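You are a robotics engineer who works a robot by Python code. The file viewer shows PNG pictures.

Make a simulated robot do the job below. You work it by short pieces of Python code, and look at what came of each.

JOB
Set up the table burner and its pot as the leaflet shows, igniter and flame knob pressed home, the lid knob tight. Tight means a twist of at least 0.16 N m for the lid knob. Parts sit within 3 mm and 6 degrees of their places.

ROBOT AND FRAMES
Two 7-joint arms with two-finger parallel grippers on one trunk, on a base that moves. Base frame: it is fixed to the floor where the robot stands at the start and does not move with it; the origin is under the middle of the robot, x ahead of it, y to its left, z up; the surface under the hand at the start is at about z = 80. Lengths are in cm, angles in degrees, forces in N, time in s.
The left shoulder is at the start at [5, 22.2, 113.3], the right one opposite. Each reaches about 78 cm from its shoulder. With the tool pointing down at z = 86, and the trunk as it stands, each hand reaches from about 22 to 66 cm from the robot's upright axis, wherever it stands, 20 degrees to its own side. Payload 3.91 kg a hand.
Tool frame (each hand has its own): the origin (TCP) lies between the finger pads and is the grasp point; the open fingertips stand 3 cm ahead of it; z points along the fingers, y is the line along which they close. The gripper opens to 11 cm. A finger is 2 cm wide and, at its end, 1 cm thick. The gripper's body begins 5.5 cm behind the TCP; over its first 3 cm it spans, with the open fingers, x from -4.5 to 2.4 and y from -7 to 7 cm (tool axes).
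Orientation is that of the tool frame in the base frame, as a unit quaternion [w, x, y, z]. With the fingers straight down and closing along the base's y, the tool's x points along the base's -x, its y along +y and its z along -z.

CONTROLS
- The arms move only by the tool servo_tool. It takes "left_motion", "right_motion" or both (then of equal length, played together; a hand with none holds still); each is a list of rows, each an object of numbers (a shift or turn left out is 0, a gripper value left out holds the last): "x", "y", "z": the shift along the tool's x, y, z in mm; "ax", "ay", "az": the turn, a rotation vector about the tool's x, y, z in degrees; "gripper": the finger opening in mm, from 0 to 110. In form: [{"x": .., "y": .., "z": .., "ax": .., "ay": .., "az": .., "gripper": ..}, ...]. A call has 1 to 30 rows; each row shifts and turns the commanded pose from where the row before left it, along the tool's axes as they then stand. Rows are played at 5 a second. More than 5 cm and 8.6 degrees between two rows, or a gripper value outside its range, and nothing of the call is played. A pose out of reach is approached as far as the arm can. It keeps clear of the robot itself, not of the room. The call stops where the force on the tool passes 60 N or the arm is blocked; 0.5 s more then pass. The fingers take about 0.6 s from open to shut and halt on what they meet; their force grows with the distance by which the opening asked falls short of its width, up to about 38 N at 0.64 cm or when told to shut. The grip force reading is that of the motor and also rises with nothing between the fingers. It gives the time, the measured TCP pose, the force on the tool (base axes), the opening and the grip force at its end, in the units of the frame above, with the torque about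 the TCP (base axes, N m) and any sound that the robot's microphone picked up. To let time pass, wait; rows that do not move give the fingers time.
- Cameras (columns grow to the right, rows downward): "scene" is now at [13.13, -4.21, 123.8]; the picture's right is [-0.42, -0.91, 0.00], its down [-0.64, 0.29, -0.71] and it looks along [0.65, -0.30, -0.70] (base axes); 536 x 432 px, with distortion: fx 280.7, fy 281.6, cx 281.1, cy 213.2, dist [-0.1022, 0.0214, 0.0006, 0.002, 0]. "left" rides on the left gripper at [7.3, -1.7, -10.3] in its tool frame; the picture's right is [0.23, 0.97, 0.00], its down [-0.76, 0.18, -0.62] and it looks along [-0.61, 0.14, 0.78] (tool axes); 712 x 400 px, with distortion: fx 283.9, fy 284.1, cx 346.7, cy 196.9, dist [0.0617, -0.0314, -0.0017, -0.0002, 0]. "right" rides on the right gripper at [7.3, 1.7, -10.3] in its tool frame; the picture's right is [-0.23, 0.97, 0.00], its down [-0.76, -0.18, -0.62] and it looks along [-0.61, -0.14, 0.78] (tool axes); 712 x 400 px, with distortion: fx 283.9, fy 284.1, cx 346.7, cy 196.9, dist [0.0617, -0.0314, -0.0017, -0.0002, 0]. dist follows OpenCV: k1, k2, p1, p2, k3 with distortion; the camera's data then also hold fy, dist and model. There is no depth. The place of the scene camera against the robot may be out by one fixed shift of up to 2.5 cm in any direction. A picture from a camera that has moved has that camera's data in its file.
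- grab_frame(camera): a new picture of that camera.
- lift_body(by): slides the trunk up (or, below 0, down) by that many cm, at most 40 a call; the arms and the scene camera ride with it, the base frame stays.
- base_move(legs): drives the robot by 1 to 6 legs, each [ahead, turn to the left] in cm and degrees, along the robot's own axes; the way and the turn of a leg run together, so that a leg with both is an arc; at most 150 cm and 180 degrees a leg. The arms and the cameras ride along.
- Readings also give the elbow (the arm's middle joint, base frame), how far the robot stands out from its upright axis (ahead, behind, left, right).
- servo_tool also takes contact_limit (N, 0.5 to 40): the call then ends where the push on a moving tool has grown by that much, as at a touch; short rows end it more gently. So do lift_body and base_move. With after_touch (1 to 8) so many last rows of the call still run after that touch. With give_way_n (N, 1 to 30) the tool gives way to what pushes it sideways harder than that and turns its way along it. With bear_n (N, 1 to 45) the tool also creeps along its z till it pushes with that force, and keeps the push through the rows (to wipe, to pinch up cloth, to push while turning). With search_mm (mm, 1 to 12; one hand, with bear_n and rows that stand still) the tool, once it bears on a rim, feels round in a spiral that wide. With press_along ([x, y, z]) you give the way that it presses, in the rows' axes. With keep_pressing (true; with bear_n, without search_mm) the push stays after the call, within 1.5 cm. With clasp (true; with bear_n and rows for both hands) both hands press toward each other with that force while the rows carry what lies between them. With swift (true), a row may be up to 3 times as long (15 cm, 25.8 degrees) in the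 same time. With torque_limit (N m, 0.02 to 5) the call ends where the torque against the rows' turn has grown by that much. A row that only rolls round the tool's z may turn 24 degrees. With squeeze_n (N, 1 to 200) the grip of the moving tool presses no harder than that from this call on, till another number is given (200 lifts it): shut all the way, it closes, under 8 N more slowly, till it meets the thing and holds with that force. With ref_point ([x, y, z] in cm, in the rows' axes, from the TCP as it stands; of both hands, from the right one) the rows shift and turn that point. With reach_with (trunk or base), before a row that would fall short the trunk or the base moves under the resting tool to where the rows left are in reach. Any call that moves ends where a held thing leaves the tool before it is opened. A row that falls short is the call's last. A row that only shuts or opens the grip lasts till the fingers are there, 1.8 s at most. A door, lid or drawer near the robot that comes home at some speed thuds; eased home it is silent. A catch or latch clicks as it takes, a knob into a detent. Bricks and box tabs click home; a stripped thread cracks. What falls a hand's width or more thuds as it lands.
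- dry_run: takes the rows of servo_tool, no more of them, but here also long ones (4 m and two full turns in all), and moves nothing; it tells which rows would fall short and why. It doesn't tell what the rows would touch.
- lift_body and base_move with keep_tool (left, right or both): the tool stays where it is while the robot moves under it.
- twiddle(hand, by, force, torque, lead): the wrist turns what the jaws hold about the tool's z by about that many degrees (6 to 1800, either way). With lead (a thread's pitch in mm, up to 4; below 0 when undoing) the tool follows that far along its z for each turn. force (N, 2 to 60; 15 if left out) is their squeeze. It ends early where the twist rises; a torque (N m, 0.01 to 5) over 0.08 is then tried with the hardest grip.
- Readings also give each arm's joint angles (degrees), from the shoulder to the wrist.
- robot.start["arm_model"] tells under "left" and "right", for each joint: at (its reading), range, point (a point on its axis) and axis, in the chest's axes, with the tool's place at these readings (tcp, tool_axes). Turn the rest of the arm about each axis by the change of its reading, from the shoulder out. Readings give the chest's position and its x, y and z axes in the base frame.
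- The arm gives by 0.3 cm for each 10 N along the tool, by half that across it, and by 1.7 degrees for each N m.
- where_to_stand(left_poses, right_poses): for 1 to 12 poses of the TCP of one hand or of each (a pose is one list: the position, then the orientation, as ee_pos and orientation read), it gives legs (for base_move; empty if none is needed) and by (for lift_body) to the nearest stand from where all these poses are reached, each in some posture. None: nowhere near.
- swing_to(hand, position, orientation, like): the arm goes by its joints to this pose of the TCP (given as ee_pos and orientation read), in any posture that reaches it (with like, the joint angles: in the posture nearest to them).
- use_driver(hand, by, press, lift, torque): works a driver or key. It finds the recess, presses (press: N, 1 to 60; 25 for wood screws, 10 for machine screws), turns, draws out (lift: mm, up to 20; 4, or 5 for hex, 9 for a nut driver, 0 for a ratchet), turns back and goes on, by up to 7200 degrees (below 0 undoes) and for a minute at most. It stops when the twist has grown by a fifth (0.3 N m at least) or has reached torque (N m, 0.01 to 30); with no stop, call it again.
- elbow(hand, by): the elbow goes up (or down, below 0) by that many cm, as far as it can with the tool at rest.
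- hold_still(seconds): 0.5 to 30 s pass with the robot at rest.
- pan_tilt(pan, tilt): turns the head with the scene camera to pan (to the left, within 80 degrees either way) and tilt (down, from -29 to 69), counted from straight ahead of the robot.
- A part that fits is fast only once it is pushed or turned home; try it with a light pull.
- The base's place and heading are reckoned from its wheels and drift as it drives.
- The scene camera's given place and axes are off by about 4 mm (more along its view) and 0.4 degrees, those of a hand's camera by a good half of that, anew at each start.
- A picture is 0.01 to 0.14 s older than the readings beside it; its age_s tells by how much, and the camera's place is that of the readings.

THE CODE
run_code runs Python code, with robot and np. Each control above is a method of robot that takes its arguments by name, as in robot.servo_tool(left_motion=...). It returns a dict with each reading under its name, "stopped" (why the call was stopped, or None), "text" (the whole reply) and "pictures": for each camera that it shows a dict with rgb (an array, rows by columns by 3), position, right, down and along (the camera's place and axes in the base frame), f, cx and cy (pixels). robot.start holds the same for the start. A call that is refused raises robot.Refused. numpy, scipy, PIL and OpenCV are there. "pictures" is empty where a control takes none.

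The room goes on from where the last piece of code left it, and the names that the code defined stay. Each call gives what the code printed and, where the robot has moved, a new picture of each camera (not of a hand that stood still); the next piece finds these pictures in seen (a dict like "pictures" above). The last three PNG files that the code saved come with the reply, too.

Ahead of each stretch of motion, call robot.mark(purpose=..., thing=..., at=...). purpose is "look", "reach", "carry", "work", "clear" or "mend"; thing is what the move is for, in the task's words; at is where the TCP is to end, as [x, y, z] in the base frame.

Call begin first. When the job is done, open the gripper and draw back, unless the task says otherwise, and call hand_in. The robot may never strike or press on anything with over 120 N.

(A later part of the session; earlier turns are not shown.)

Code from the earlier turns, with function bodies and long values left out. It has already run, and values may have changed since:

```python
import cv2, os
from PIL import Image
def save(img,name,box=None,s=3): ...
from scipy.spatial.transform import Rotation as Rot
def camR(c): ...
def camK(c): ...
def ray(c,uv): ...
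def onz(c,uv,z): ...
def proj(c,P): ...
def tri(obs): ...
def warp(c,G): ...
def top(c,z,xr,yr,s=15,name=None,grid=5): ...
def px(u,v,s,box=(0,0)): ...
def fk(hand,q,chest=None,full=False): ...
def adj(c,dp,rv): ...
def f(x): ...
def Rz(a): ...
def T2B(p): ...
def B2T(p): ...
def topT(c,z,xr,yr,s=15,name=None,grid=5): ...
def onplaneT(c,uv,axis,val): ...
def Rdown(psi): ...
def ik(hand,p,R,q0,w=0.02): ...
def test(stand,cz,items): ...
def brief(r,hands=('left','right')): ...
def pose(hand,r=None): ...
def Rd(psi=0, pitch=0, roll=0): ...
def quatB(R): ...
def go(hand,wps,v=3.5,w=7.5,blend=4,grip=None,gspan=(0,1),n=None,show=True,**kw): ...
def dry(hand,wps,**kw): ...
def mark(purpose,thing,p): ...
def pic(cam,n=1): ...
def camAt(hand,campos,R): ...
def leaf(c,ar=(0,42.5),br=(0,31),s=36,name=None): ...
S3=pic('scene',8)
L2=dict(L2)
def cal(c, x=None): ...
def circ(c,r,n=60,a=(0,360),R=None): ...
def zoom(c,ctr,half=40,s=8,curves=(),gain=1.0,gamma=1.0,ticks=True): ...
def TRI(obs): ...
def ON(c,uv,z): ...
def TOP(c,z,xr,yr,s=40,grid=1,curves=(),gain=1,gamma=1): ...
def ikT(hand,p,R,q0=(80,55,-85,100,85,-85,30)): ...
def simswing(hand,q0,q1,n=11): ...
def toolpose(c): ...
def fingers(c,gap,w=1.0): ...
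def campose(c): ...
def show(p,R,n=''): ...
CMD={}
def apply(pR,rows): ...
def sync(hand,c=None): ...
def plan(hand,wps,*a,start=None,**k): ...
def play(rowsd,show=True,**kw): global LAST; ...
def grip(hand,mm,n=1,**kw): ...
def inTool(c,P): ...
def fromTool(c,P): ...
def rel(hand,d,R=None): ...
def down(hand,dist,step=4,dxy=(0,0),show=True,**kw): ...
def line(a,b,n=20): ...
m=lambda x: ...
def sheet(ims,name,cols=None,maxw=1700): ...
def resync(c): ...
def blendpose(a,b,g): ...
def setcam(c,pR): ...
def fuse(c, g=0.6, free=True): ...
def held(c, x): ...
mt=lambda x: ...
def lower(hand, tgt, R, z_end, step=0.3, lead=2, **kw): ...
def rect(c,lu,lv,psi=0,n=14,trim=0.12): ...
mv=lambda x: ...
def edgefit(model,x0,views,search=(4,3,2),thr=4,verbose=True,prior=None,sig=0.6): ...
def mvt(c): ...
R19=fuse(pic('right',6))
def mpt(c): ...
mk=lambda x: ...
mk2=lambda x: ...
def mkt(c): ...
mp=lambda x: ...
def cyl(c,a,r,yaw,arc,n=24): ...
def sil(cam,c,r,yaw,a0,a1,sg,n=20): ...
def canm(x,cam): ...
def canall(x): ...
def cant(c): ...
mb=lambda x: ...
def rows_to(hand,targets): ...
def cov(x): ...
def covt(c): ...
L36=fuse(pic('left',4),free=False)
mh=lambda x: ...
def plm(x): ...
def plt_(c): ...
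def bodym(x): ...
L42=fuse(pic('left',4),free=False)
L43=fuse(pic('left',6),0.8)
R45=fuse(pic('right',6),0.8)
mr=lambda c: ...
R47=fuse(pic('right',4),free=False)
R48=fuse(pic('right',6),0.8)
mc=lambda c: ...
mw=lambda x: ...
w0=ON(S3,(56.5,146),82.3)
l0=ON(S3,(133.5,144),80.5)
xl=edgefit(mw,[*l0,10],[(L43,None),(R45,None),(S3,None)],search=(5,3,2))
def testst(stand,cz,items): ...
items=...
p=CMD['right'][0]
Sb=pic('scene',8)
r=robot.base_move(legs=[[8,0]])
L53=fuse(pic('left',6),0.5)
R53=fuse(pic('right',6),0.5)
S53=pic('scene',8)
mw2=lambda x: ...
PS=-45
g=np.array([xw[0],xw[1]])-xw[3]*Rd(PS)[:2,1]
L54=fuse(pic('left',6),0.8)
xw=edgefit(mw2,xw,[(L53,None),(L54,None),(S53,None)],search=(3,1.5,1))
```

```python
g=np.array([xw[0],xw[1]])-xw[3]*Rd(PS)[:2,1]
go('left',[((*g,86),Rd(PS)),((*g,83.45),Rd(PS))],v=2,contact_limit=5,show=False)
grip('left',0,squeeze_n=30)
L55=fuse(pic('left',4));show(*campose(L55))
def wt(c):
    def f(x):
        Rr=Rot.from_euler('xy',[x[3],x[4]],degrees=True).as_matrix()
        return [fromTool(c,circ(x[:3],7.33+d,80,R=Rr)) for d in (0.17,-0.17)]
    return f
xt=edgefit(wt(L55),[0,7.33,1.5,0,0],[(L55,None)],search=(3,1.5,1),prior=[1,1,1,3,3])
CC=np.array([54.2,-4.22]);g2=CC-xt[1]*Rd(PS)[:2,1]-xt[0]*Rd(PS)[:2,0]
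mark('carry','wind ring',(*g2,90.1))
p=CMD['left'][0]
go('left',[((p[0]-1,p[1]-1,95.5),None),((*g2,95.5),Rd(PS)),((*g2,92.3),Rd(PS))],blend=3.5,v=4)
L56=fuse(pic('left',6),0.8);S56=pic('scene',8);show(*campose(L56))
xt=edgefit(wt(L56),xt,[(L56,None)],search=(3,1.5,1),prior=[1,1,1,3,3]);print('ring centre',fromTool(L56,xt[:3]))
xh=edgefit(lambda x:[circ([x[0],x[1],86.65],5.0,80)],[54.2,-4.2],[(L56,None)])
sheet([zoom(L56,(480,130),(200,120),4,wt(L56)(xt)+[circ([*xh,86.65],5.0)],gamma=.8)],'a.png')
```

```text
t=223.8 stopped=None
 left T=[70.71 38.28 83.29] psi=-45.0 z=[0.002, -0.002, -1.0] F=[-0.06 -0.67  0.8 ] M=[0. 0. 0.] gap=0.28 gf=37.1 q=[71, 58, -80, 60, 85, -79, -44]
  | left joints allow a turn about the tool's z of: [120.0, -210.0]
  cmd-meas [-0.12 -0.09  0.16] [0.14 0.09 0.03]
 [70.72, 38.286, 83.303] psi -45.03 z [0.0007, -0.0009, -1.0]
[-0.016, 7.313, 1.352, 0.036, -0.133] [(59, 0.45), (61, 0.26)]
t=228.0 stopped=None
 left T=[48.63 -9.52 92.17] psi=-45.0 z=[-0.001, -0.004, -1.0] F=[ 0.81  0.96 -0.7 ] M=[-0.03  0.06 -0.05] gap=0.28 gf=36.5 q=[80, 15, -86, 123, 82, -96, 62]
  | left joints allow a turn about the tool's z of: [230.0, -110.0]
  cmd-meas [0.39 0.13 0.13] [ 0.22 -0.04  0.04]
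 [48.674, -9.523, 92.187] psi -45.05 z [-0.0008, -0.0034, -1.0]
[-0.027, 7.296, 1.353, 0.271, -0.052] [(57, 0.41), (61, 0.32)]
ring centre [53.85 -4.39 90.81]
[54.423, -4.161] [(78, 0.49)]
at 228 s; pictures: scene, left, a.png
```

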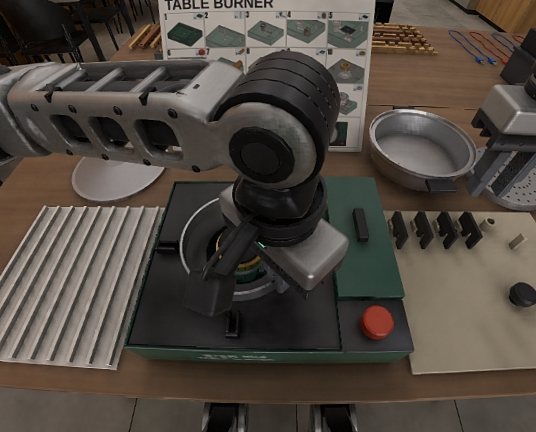

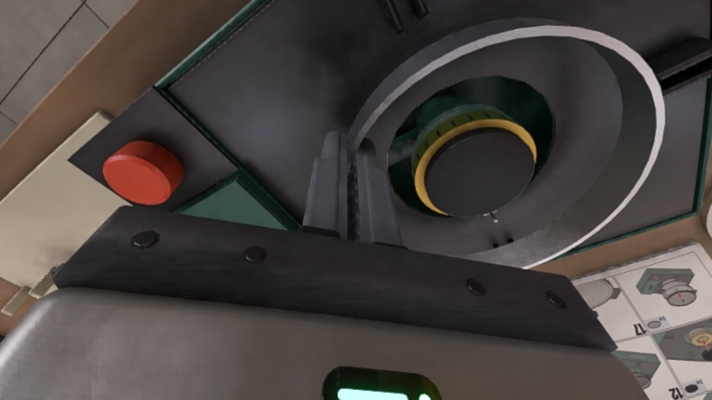

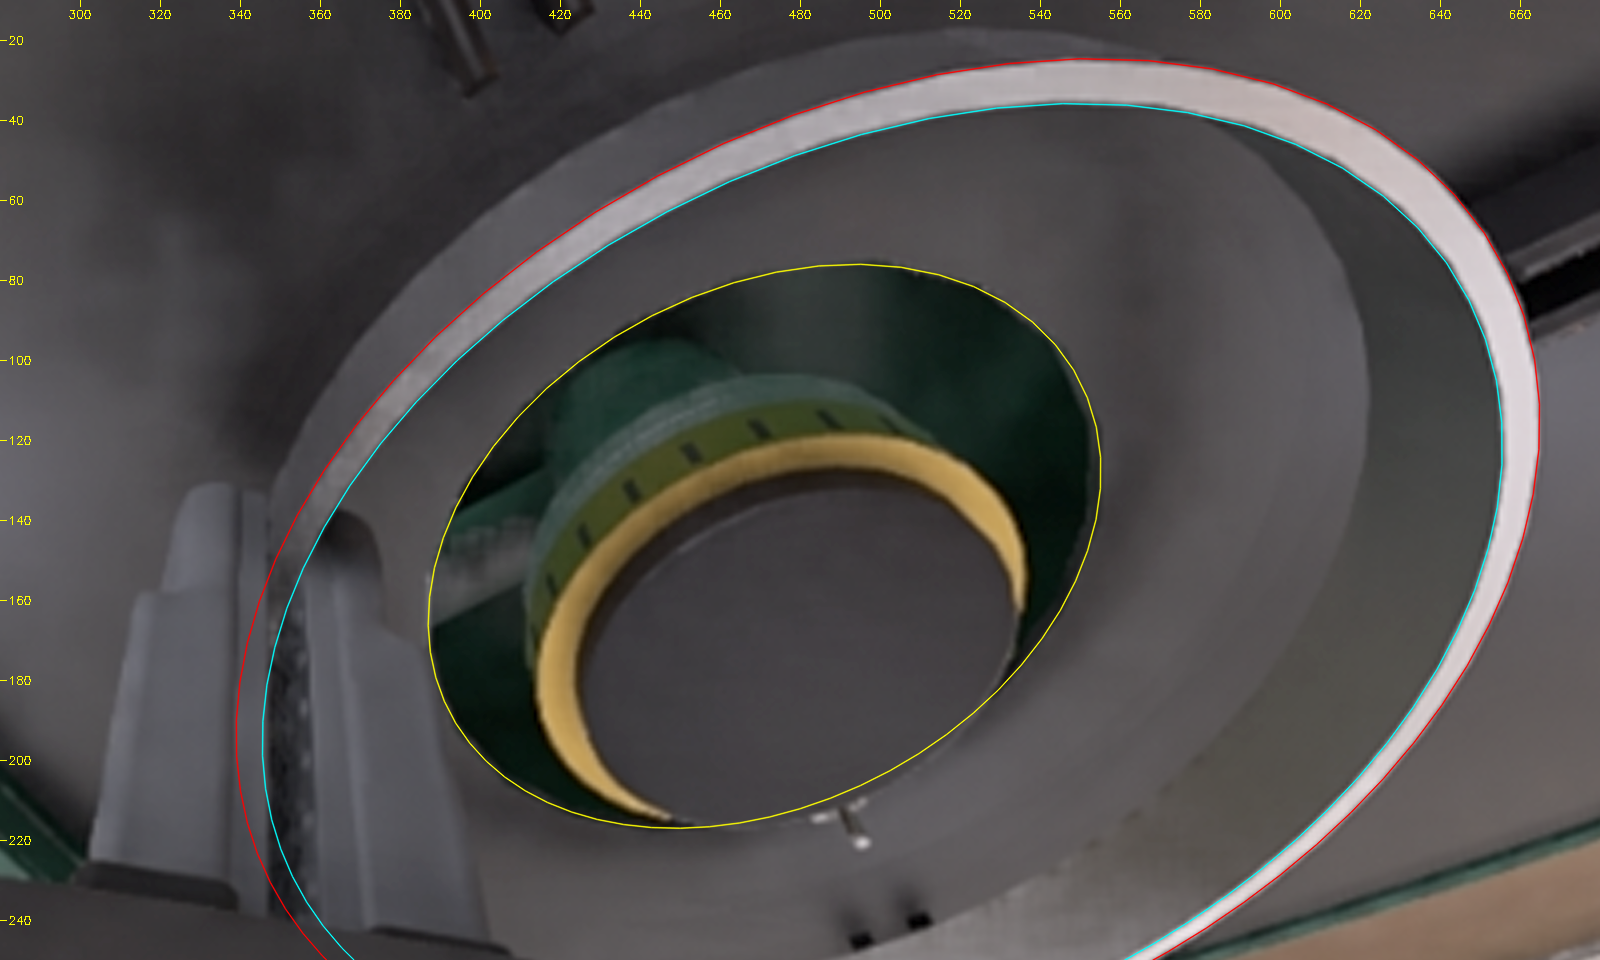

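```python
p,R=CMD['left'];d=p-campose(L56)[0]
lower('left',(p[0]+0.5-d[0],p[1]+0.21-d[1]),Rd(PS),89.3,step=0.28,lead=3,contact_limit=4)
L57=fuse(pic('left',6),free=False);show(*campose(L57))
xt=edgefit(wt(L57),xt,[(L57,None)],search=(3,1.5,1),prior=[1,1,1,3,3]);rc=fromTool(L57,xt[:3]);print('ring centre',rc)
xh=edgefit(lambda x:[circ([x[0],x[1],x[2]],5.0,80,(20,290))],[54.4,-4.2,86.7],[(L57,None)],prior=[1,1,.1])
xb=edgefit(lambda x:[circ([x[0],x[1],x[2]],3.36,80,(90,330))],[54.3,-4.2,88.3],[(L57,None)],prior=[1,1,.1])
sheet([zoom(L57,(490,140),(200,120),3,wt(L57)(xt)+[circ(xh,5.0),circ(xb,3.36),circ(rc-[0,0,2.0],7.16)],gamma=.8)],'a.png')
```

```text
t=230.5 stopped=stopped in row 10 (left hand): the force on the tool changed by as much as was asked; the commanded pose now lies on the row's line, as far along as the tool got
 left T=[49.22 -9.09 90.19] psi=-45.0 z=[0.007, 0.005, -1.0] F=[-0.78 -0.2   0.3 ] M=[-0.08  0.03  0.03] gap=0.28 gf=37.4 q=[78, 16, -89, 122, 79, -95, 60]
  | left joints allow a turn about the tool's z of: [230.0, -120.0]
  | stopped in row 10 (left hand): the force on the tool changed by as much as was asked; the commanded pose now lies on the row's line, as far along as the tool got
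  cmd-meas [0. 0. 0.] [0. 0. 0.]
 [49.224, -9.121, 90.186] psi -45.06 z [0.0068, 0.0047, -1.0]
[-0.03, 7.286, 1.338, 0.333, -0.039] [(56, 0.31), (62, 0.3)]
ring centre [54.41 -3.99 88.91]
[54.282, -4.185, 86.706] [(63, 0.32)]
[54.168, -4.291, 88.334] [(78, 0.08)]
at 230 s; pictures: scene, left, a.png
```

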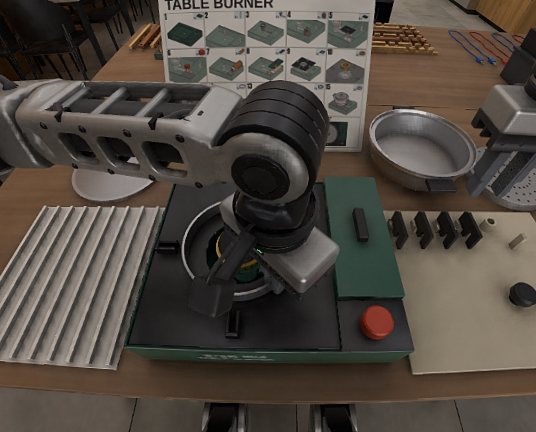

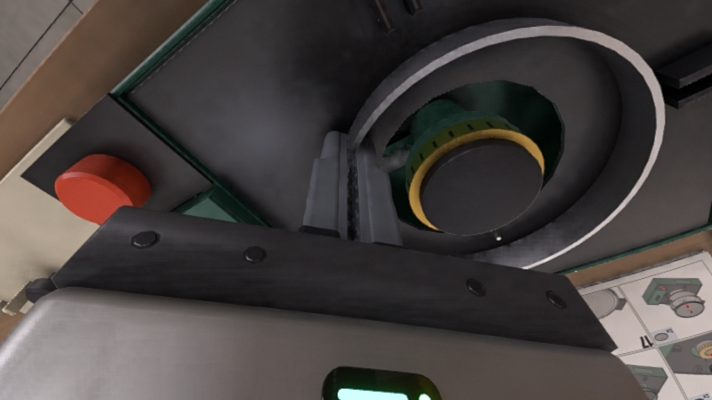

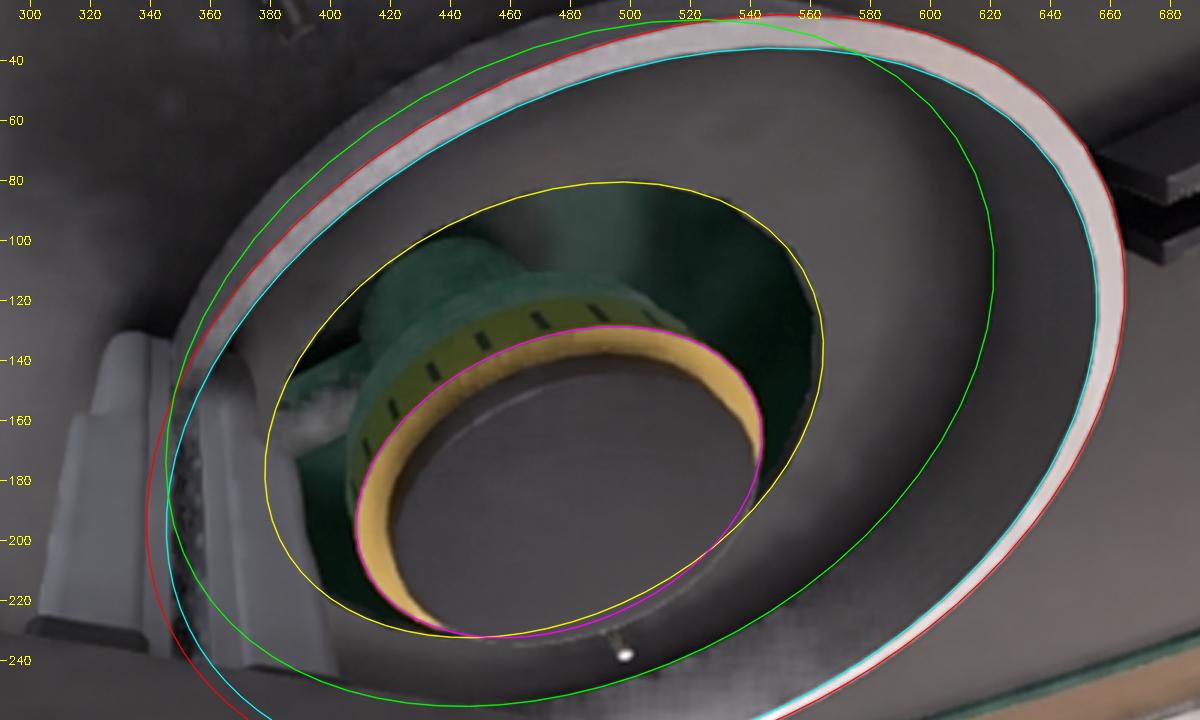

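```python
CMD['left']=campose(L57);p,R=CMD['left']
play({'left':rows_to('left',[(p+[-0.07,-0.11,0],R),(p+[-0.14,-0.22,-0.03],R)])+[{'x':0}]})
L58=fuse(pic('left',6),free=False);show(*campose(L58))
def ringcheck(c):
    a=edgefit(mw2,[54.25,-4.2,88.85,7.33],[(c,None)],search=(4,1.5,1),prior=[1,1,1,.005],verbose=False)
    h=edgefit(lambda x:[circ([x[0],x[1],a[2]-2.05],5.0,80,(20,290))],[54.25,-4.2],[(c,None)],verbose=False)
    b=edgefit(lambda x:[circ([x[0],x[1],x[2]],3.36,80,(90,330))],[54.2,-4.25,88.35],[(c,None)],prior=[1,1,.1],verbose=False)
    print('ring',a[:3],'hole',h,'brass',b)
ringcheck(L58)
```

```text
t=231.1 stopped=None
 left T=[49.04 -9.36 90.12] psi=-45.0 z=[0.009, 0.002, -1.0] F=[0.6 1.2 2. ] M=[-0.04  0.   -0.02] gap=0.28 gf=36.6 q=[78, 16, -89, 122, 79, -95, 60]
  | left joints allow a turn about the tool's z of: [230.0, -110.0]
  cmd-meas [0.05 0.02 0.04] [ 0.14  0.11 -0.03]
 [49.103, -9.339, 90.164] psi -45.04 z [0.0075, 0.004, -1.0]
ring [54.28 -4.22 88.92] hole [54.25 -4.26] brass [54.23 -4.3  88.31]
at 231 s; pictures: scene
```

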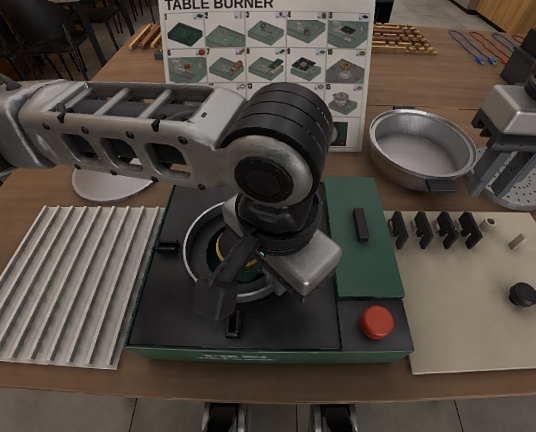

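```python
def SIDE(c,o,du,ar,zr,s=70,gamma=.6,curves=()):
    a=np.arange(ar[0],ar[1],1/s);z=np.arange(zr[1],zr[0],-1/s);Z,A=np.meshgrid(z,a,indexing='ij')
    G=np.array(o,float)*[1,1,0]+A[...,None]*np.array(du,float);G[...,2]=Z;im=warp(cal(c),G);im=np.clip((im/255.)**gamma*255,0,255).astype(np.uint8)
    for x in np.arange(np.ceil(ar[0]),ar[1]):
        cv2.putText(im,'%g'%x,(int((x-ar[0])*s)-8,12),0,0.38,(255,255,0),1)
        for zz in np.arange(np.ceil(zr[0]),zr[1]): cv2.circle(im,(int(round((x-ar[0])*s)),int(round((zr[1]-zz)*s))),1,(255,255,0),-1)
    for zz in np.arange(np.ceil(zr[0]),zr[1]): cv2.putText(im,'%g'%zz,(2,int((zr[1]-zz)*s)+4),0,0.38,(255,255,0),1)
    return im
print(TRI([(R53,(379.3,81)),(S53,(424.3,237.5))]))
sheet([TOP(R53,84.4,(56,67),(-46,-27),s=42,gamma=.6),TOP(L36,84.4,(56,67),(-46,-27),s=42,gamma=.6),TOP(R48,84.4,(56,67),(-46,-27),s=42,gamma=.6),TOP(S53,84.4,(56,67),(-46,-27),s=42,gamma=.6)],'a.png',2)
```

```text
(array([ 59.02, -33.16,  82.98]), [[0.5, 0.7], [0.2, 0.4]])
at 231 s; pictures: a.png
```

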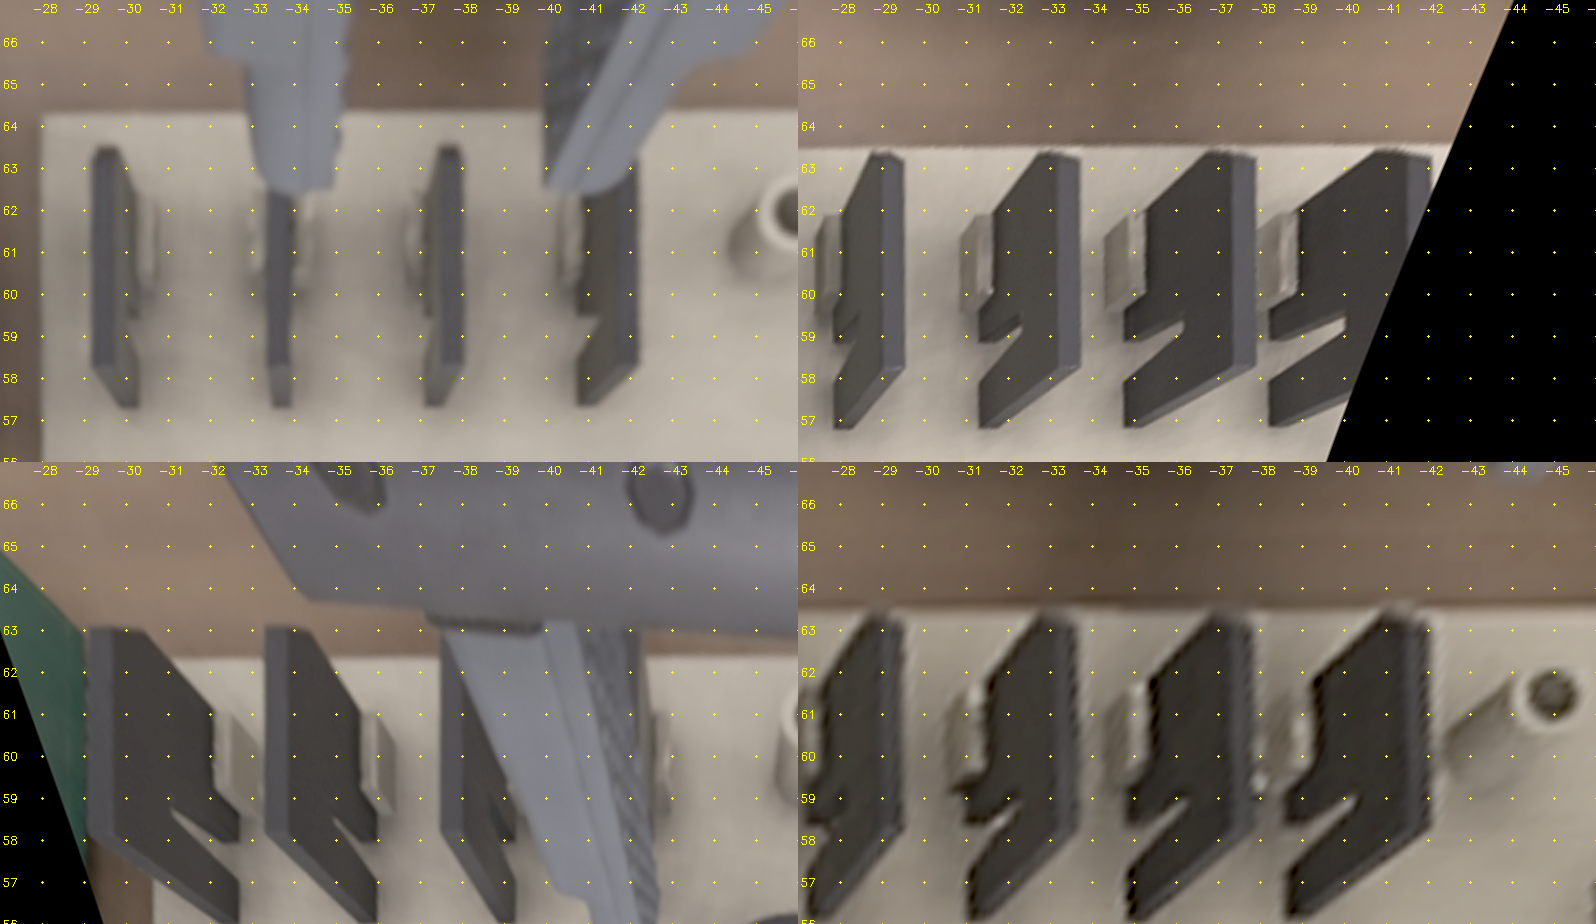

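```python
sheet([SIDE(L36,(0,-37.35,0),(1,0,0),(57,66),(79.5,85.5)),SIDE(R48,(0,-29.65,0),(1,0,0),(57,66),(79.5,85.5)),
TOP(L42,88.3,(51,57.5),(-16.5,-10),s=64,gamma=.6),TOP(R47,88.3,(51,57.5),(3,9.5),s=64,gamma=.6),TOP(L42,88.3,(51,57.5),(3,9.5),s=64,gamma=.6),TOP(R47,88.3,(51,57.5),(-16.5,-10),s=64,gamma=.6)],'a.png',2)
Image.fromarray(TOP(S53,88.3,(40,68),(-18,10),s=32,gamma=.6)).save('b.png')
```

```text
at 231 s; pictures: a.png, b.png
```

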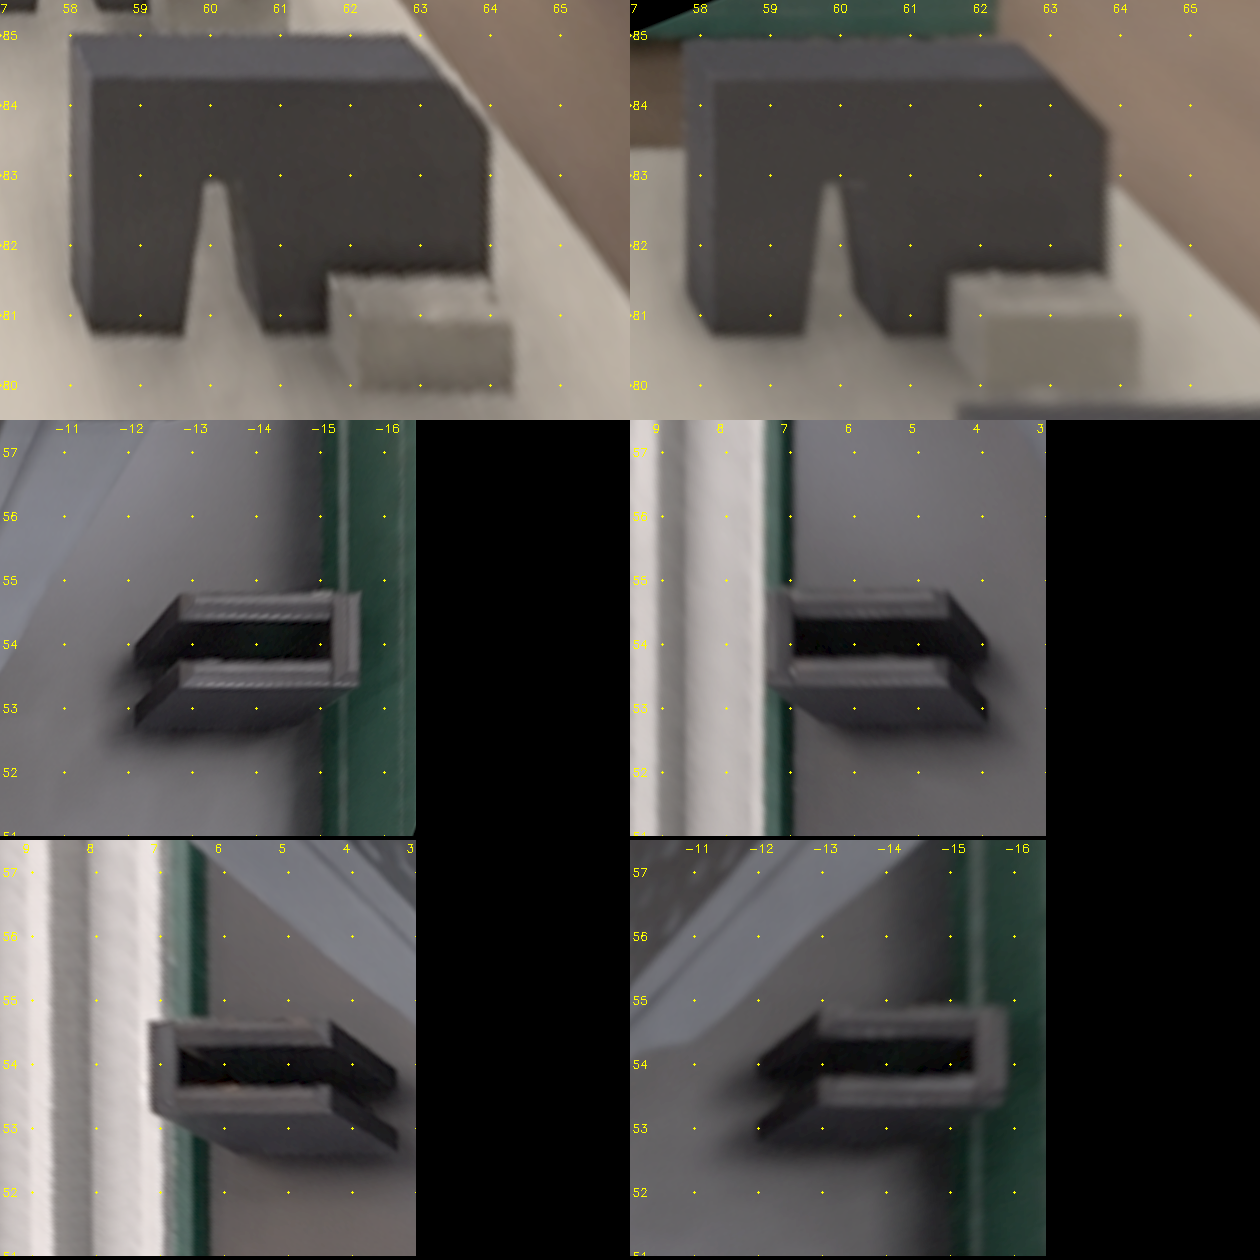

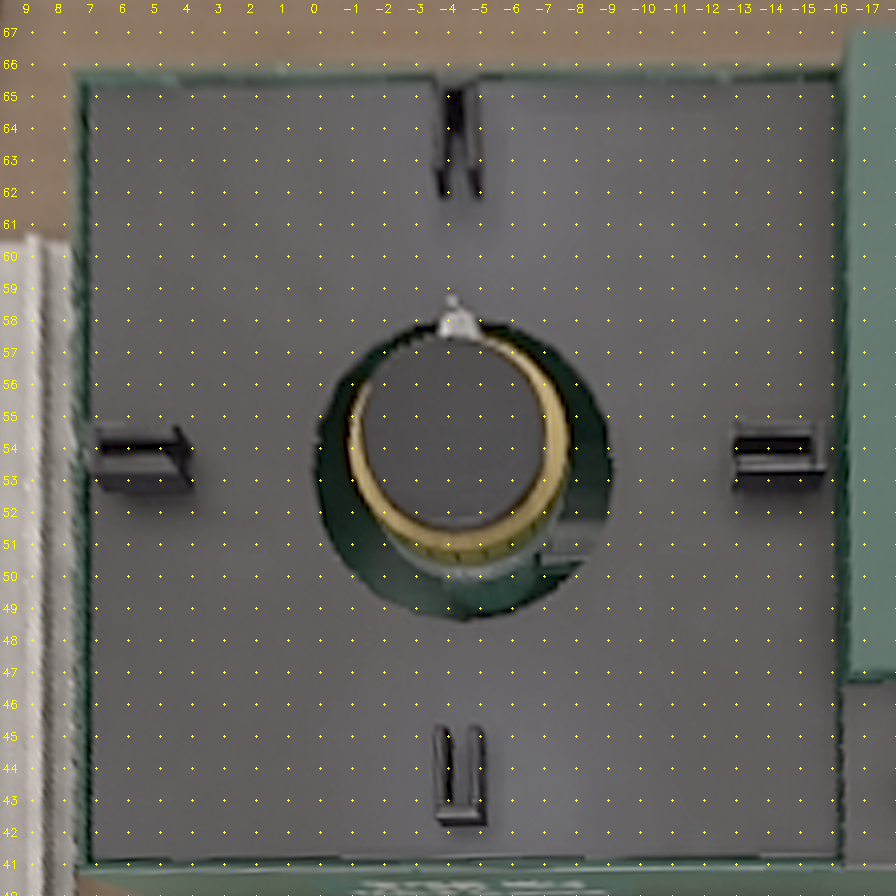

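```python
mark('clear','wind ring',(62,24,100))
play({'left':[{'gripper':15},{'x':0}]},show=False)
L59=fuse(pic('left',4),free=False);ringcheck(L59)
p=CMD['left'][0]
rl=plan('left',[((p[0],p[1],98),Rd(PS)),((64,24,100),Rd(0))],v=3.5,blend=4,grip=24,gspan=(0.4,1))
rr=plan('right',[((62.1,-29.45,95),Rd(0)),((62.1,-29.45,90.5),Rd(0))],v=1.5,blend=3,grip=20)
mark('reach','pot support',(62.1,-29.45,85.8))
play({'left':rl,'right':rr})
R60=fuse(pic('right',6),0.8);L60=fuse(pic('left',4),0.8);S60=pic('scene',8);show(*campose(R60))
def supm(x,zt=84.35):
    # x: inner end u, v, yaw; top face edges, inner end's top edge and bottom edge
    Rr=Rz(x[2]);o=np.array([x[0],x[1],zt]);f=lambda a,b,n=14:line(o+Rr@np.array(a),o+Rr@np.array(b),n)
    return [f((.2,.28,0),(4.7,.28,0)),f((.2,-.28,0),(4.7,-.28,0)),f((0,.2,0),(0,-.2,0),5),f((0,.2,-3.63),(0,-.2,-3.63),5),f((0,.28,-.3),(0,.28,-3.4)),f((0,-.28,-.3),(0,-.28,-3.4))]
xs=edgefit(supm,[58.3,-29.45,0],[(R60,None)],prior=[1,1,1],thr=2)
sheet([zoom(R60,(345,115),(70,70),6,supm(xs),gamma=.6),TOP(S60,88.85,(40,68),(-18,10),s=30,gamma=.6)],'a.png')
```

```text
ring [54.31 -4.25 88.85] hole [54.31 -4.27] brass [54.24 -4.34 88.37]
t=235.4 stopped=None
 left T=[64.24 23.8  99.76] psi=-0.3 z=[-0.004, 0.001, -1.0] F=[ 0.17 -0.15  0.8 ] M=[-0.02 -0.02 -0.02] gap=2.36 gf=0.1 q=[88, 65, -77, 101, 92, -102, 36]
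 right T=[ 62.04 -29.49  90.46] psi=-0.0 z=[-0.002, -0.0, -1.0] F=[-0.81 -0.96 -0.6 ] M=[ 0.   -0.01  0.02] gap=2.01 gf=0.0 q=[76, 51, -79, 112, -99, 93, -119]
  | left joints allow a turn about the tool's z of: [200.0, -130.0]
  | right joints allow a turn about the tool's z of: [290.0, -50.0]
  cmd-meas [-0.24  0.2   0.24] [-0.07 -0.25  0.26]
  cmd-meas [0.06 0.04 0.04] [ 0.02 -0.11  0.02]
 [62.053, -29.46, 90.544] psi 0.03 z [-0.0027, 0.0005, -1.0]
[58.158, -29.303, 0.088] [(14, 0.21), (14, 0.19), (5, 1.16), (5, 0.24), (14, 0.46), (14, 0.1)]
at 235 s; pictures: scene, right, left, a.png
```

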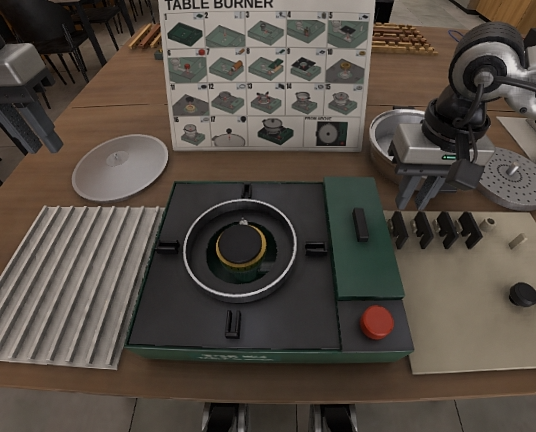

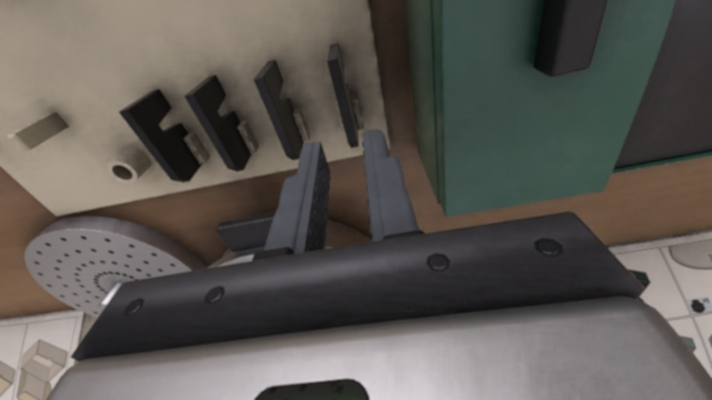

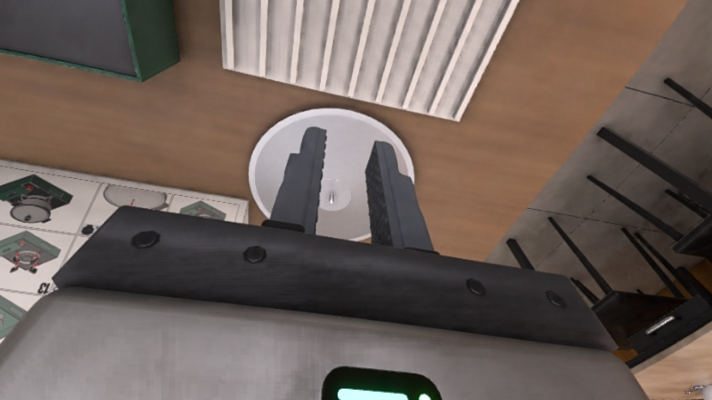

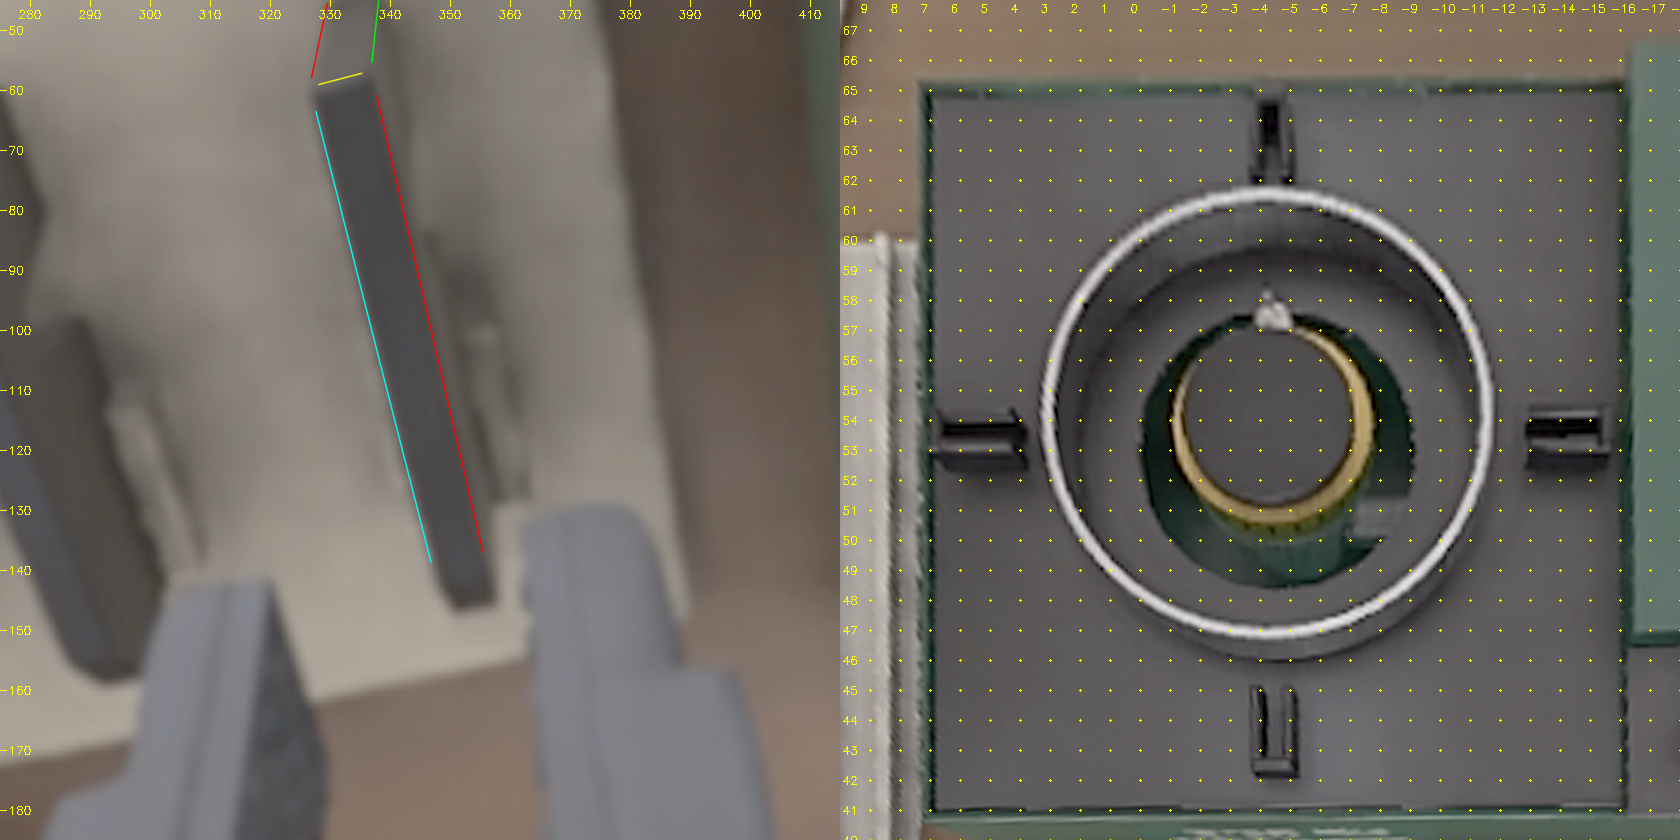

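```python
SUP=[xs]+[edgefit(supm,[58.17,-29.3-4.15*k,0],[(R60,[0,1,2,3,4])],prior=[1,1,1],thr=2) for k in (1,2,3)]
CC=np.array([54.25,-4.27]);PY=0.35
def supt(c,flip=False):
    # x: tool x of the inner end, tool y, tool z of the top, pitch
    def f(x):
        sg=-1 if not flip else 1
        Rr=Rot.from_euler('y',x[3],degrees=True).as_matrix();o=np.array(x[:3])
        g=lambda a,b,n=14:fromTool(c,line(o+Rr@(np.array(a)*[sg,1,-1]),o+Rr@(np.array(b)*[sg,1,-1]),n))
        if not flip: return [g((.2,.28,0),(2.6,.28,0)),g((.2,-.28,0),(2.6,-.28,0)),g((0,.2,0),(0,-.2,0),5),g((0,.2,-3.63),(0,-.2,-3.63),5),g((0,.28,-.3),(0,.28,-3.4)),g((0,-.28,-.3),(0,-.28,-3.4))]
        return [g((.2,.28,0),(4.7,.28,0)),g((.2,-.28,0),(4.7,-.28,0)),g((0,.2,0),(0,-.2,0),5),g((5.65,.2,-3.63),(5.65,-.2,-3.63),5),g((5.65,.28,-1),(5.65,.28,-3.4)),g((5.65,-.28,-1),(5.65,-.28,-3.4))]
    return f
def slotm(ang,zt=88.2):
    # x: radial shift, sideways shift of the slot at this angle
    def f(x):
        Rr=Rz(ang+PY);o=np.array([*CC,zt])+Rr@np.array([x[0],x[1],0]);g=lambda a,b,n=10:line(o+Rr@np.array(a),o+Rr@np.array(b),n)
        return [g((8.7,.74,0),(11.5,.74,0)),g((8.7,-.74,0),(11.5,-.74,0)),g((8.7,.37,-.15),(11.1,.37,-.15)),g((8.7,-.37,-.15),(11.1,-.37,-.15)),g((8.65,.74,0),(8.65,.74,-1.45)),g((8.65,-.74,0),(8.65,-.74,-1.45)),g((8.65,.37,-.15),(8.65,.37,-1.45)),g((8.65,-.37,-.15),(8.65,-.37,-1.45))]
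    return f
def picksup(k,psi,show_=False):
    u,v,_=SUP[k];g=(u+3.75,v)
    go('right',[((*g,88),Rd(psi)),((*g,85.75),Rd(psi))],v=2,contact_limit=5,show=False)
    grip('right',0,squeeze_n=25)
    return fuse(pic('right',4))
def slotpose(ang,r=9.15): return CC+r*Rz(ang+PY)[:2,0]
R61=picksup(0,0);show(*campose(R61))
g=slotpose(0);mark('carry','pot support',(*g,91.8))
p=CMD['right'][0]
go('right',[((p[0],p[1],98),None),((*g,98),Rd(PY)),((*g,94.7),Rd(PY))],blend=3,v=3.5)
R62=fuse(pic('right',6),0.8);S62=pic('scene',8);show(*campose(R62))
xt=edgefit(supt(R62),[3.75,0,1.4,0],[(R62,None)],prior=[1,1,.1,.5],thr=2);print('inner end',fromTool(R62,xt[:3]+[0,0,3.63]))
sheet([zoom(R62,(345,120),(60,70),7,supt(R62)(xt)+slotm(0)([0,0]),gamma=.55),zoom(R62,(345,120),(60,70),7,gamma=.55)],'a.png')
```

```text
[58.174, -33.517, -0.189] [(14, 0.63), (14, 0.19), (5, 0.91), (5, 0.16), (14, 0.13)]
[58.197, -37.731, 0.218] [(14, 0.16), (14, 0.09), (5, 0.3), (5, 0.04), (14, 0.16)]
[58.105, -41.946, 0.351] [(14, 0.07), (14, 0.04), (5, 1.27), (5, 1.71), (14, 0.18)]
t=238.5 stopped=None
 right T=[ 61.9  -29.31  85.86] psi=0.2 z=[-0.002, -0.0, -1.0] F=[ 0.65 -0.28  0.4 ] M=[ 0.03 -0.07  0.02] gap=0.51 gf=18.7 q=[71, 50, -82, 111, -104, 88, -120]
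  | right joints allow a turn about the tool's z of: [300.0, -50.0]
  cmd-meas [ 0.    0.   -0.11] [ 0.02 -0.11 -0.21]
 [61.933, -29.306, 85.814] psi 0.12 z [-0.0012, 0.0003, -1.0]
t=241.8 stopped=None
 right T=[63.47 -4.29 94.76] psi=0.4 z=[0.005, 0.005, -1.0] F=[-0.21 -0.3  -1.  ] M=[-0.02  0.02  0.01] gap=0.52 gf=22.5 q=[85, 5, -83, 84, -96, 96, -101]
  | right joints allow a turn about the tool's z of: [280.0, -70.0]
  cmd-meas [-0.07  0.07 -0.06] [-0.29  0.29 -0.08]
 [63.487, -4.27, 94.756] psi 0.49 z [0.0042, 0.004, -1.0]
[3.979, 0.145, 0.601, -1.052] [(12, 0.36), (14, 0.17), (5, 0.01), (5, 0.12), (12, 0.13), (14, 0.4)]
inner end [59.52 -4.14 90.51]
at 242 s; pictures: scene, right, a.png
```

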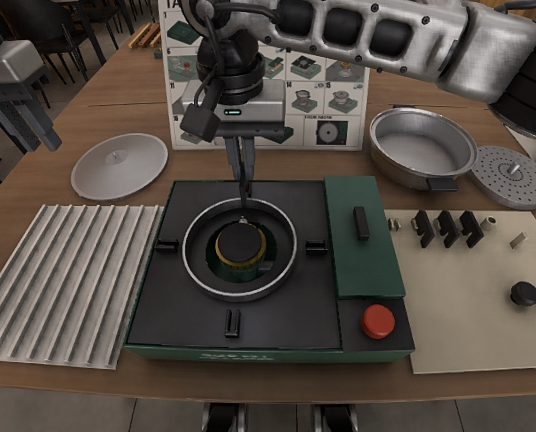

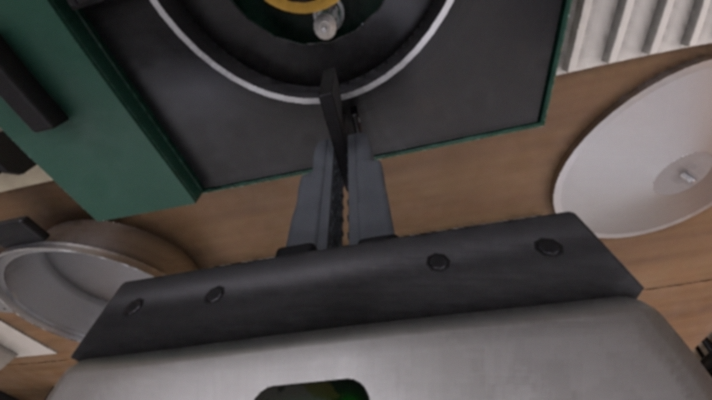

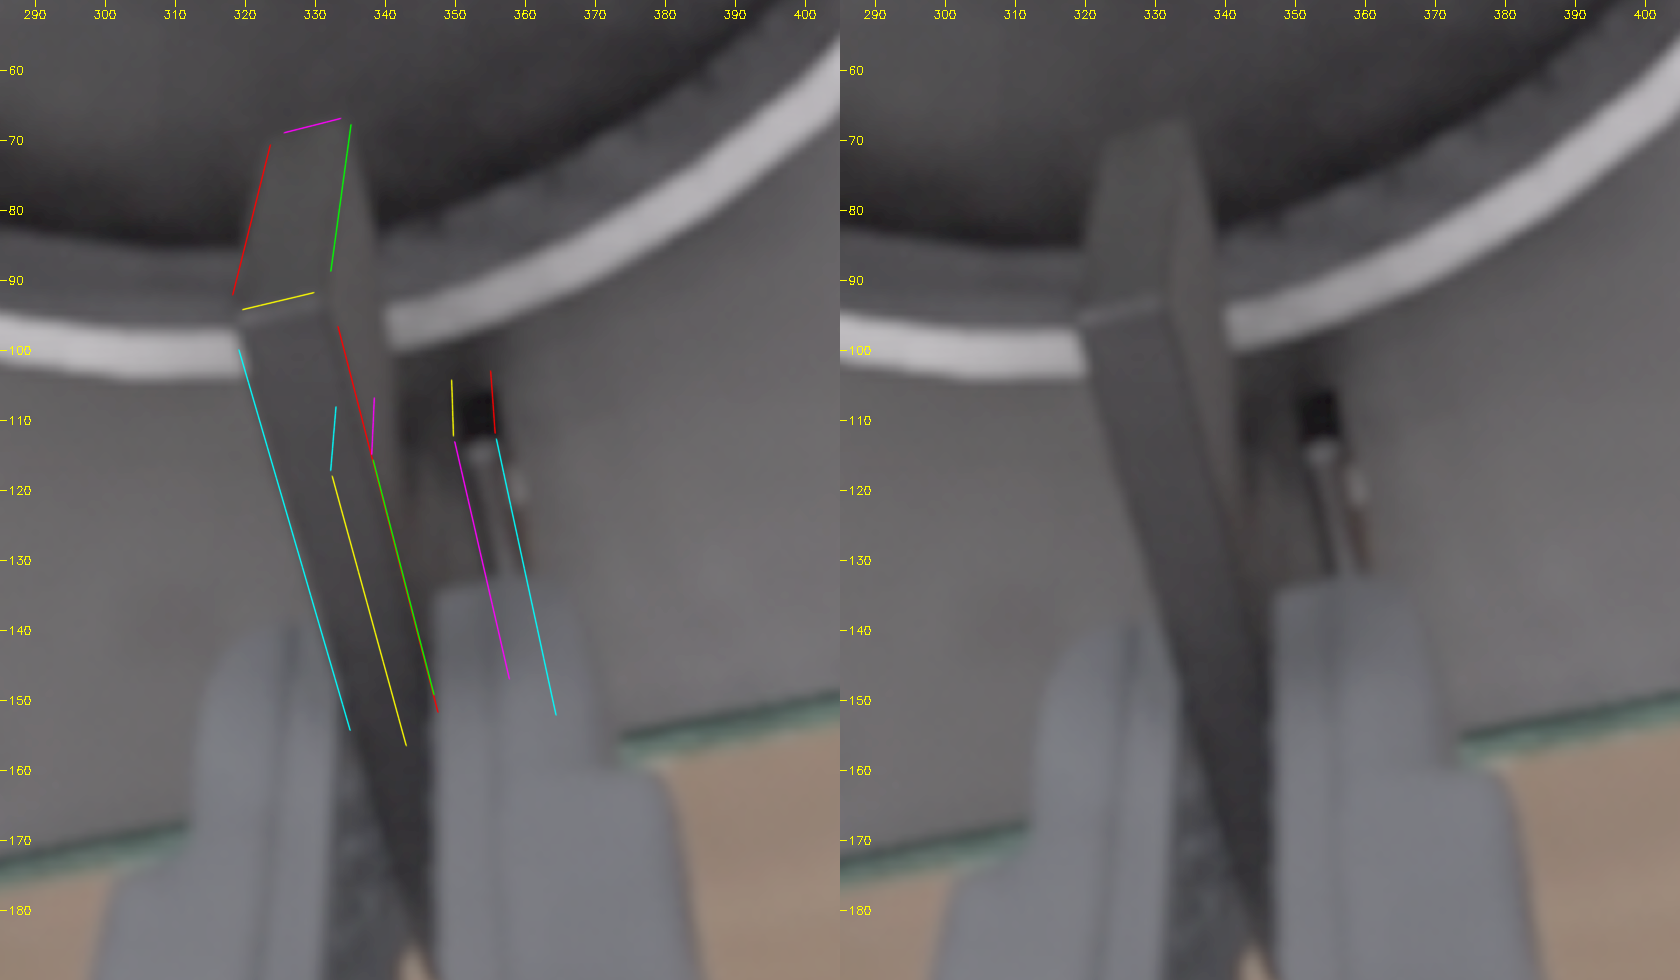

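```python
def supcheck(c,ang,zt,flip=False,x0=None):
    x=edgefit(lambda x:supt(c,flip)([x[0],x[1],zt,0]),[3.75 if not flip else -3.75,0] if x0 is None else x0,[(c,None)],prior=[1,1],thr=2,verbose=False)
    ie=fromTool(c,[x[0],x[1],zt+3.63]);mid=fromTool(c,[0,x[1],zt+3.63])
    Rr=Rz(ang+PY)
    rg=edgefit(lambda y:[circ([y[0],y[1],88.87],7.33+d,80) for d in (.17,-.17)],CC,[(c,None)],search=(3,1.5,1),prior=[1,1],verbose=False)
    loc=lambda q:(Rr.T@(np.r_[q[:2],0]-np.r_[CC,0]))[:2]
    print('in hand',x,'inner end (radial, side)',loc(ie),'wide leg side',loc(mid)[1].round(3),'ring shift',loc(rg))
    return x,loc(ie),loc(mid),loc(rg)
a=supcheck(R62,0,1.46)
sl=edgefit(lambda x:[k[:5] if i in (0,2) else k for i,k in enumerate(slotm(0)(x))],[0,0],[(R62,[0,4,6])],prior=[.2,1],thr=2,search=(2,1.5))
```

```text
in hand [ 3.71 -0.  ] inner end (radial, side) [ 5.55 -0.05] wide leg side -0.038 ring shift [0.03 0.06]
[-0.26, 0.09] [(5, 0.06), (10, 0.22), (10, 0.37)]
at 242 s; pictures: none, as the robot has not moved
```

```python
def placesup(ang,psi,dr,ds):
    p,R=CMD['right'];d=Rz(ang+PY)@np.array([dr,ds,0])
    lower('right',(p[0]+d[0],p[1]+d[1]),Rd(psi),91.0,step=0.28,lead=2,contact_limit=4)
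    c=fuse(pic('right',3),free=False);CMD['right']=campose(c);show(*campose(c));return c
R63=placesup(0,PY,-0.1,0.1)
a=supcheck(R63,0,1.46)
sheet([zoom(R63,(345,120),(60,70),5,gamma=.55)],'a.png')
```

```text
t=243.8 stopped=stopped in row 8 (right hand): the force on the tool changed by as much as was asked; the commanded pose now lies on the row's line, as far along as the tool got
 right T=[63.27 -4.11 93.44] psi=0.2 z=[-0.006, 0.001, -1.0] F=[-2.21 -0.11 -1.2 ] M=[-0.01  0.14  0.02] gap=0.52 gf=22.4 q=[84, 4, -84, 84, -96, 95, -101]
  | right joints allow a turn about the tool's z of: [280.0, -70.0]
  | stopped in row 8 (right hand): the force on the tool changed by as much as was asked; the commanded pose now lies on the row's line, as far along as the tool got
  cmd-meas [0. 0. 0.] [0. 0. 0.]
 [63.353, -4.11, 93.446] psi 0.18 z [-0.0052, 0.0001, -1.0]
in hand [ 3.7  -0.01] inner end (radial, side) [5.37 0.11] wide leg side 0.099 ring shift [0.06 0.04]
at 244 s; pictures: scene, right, a.png
```

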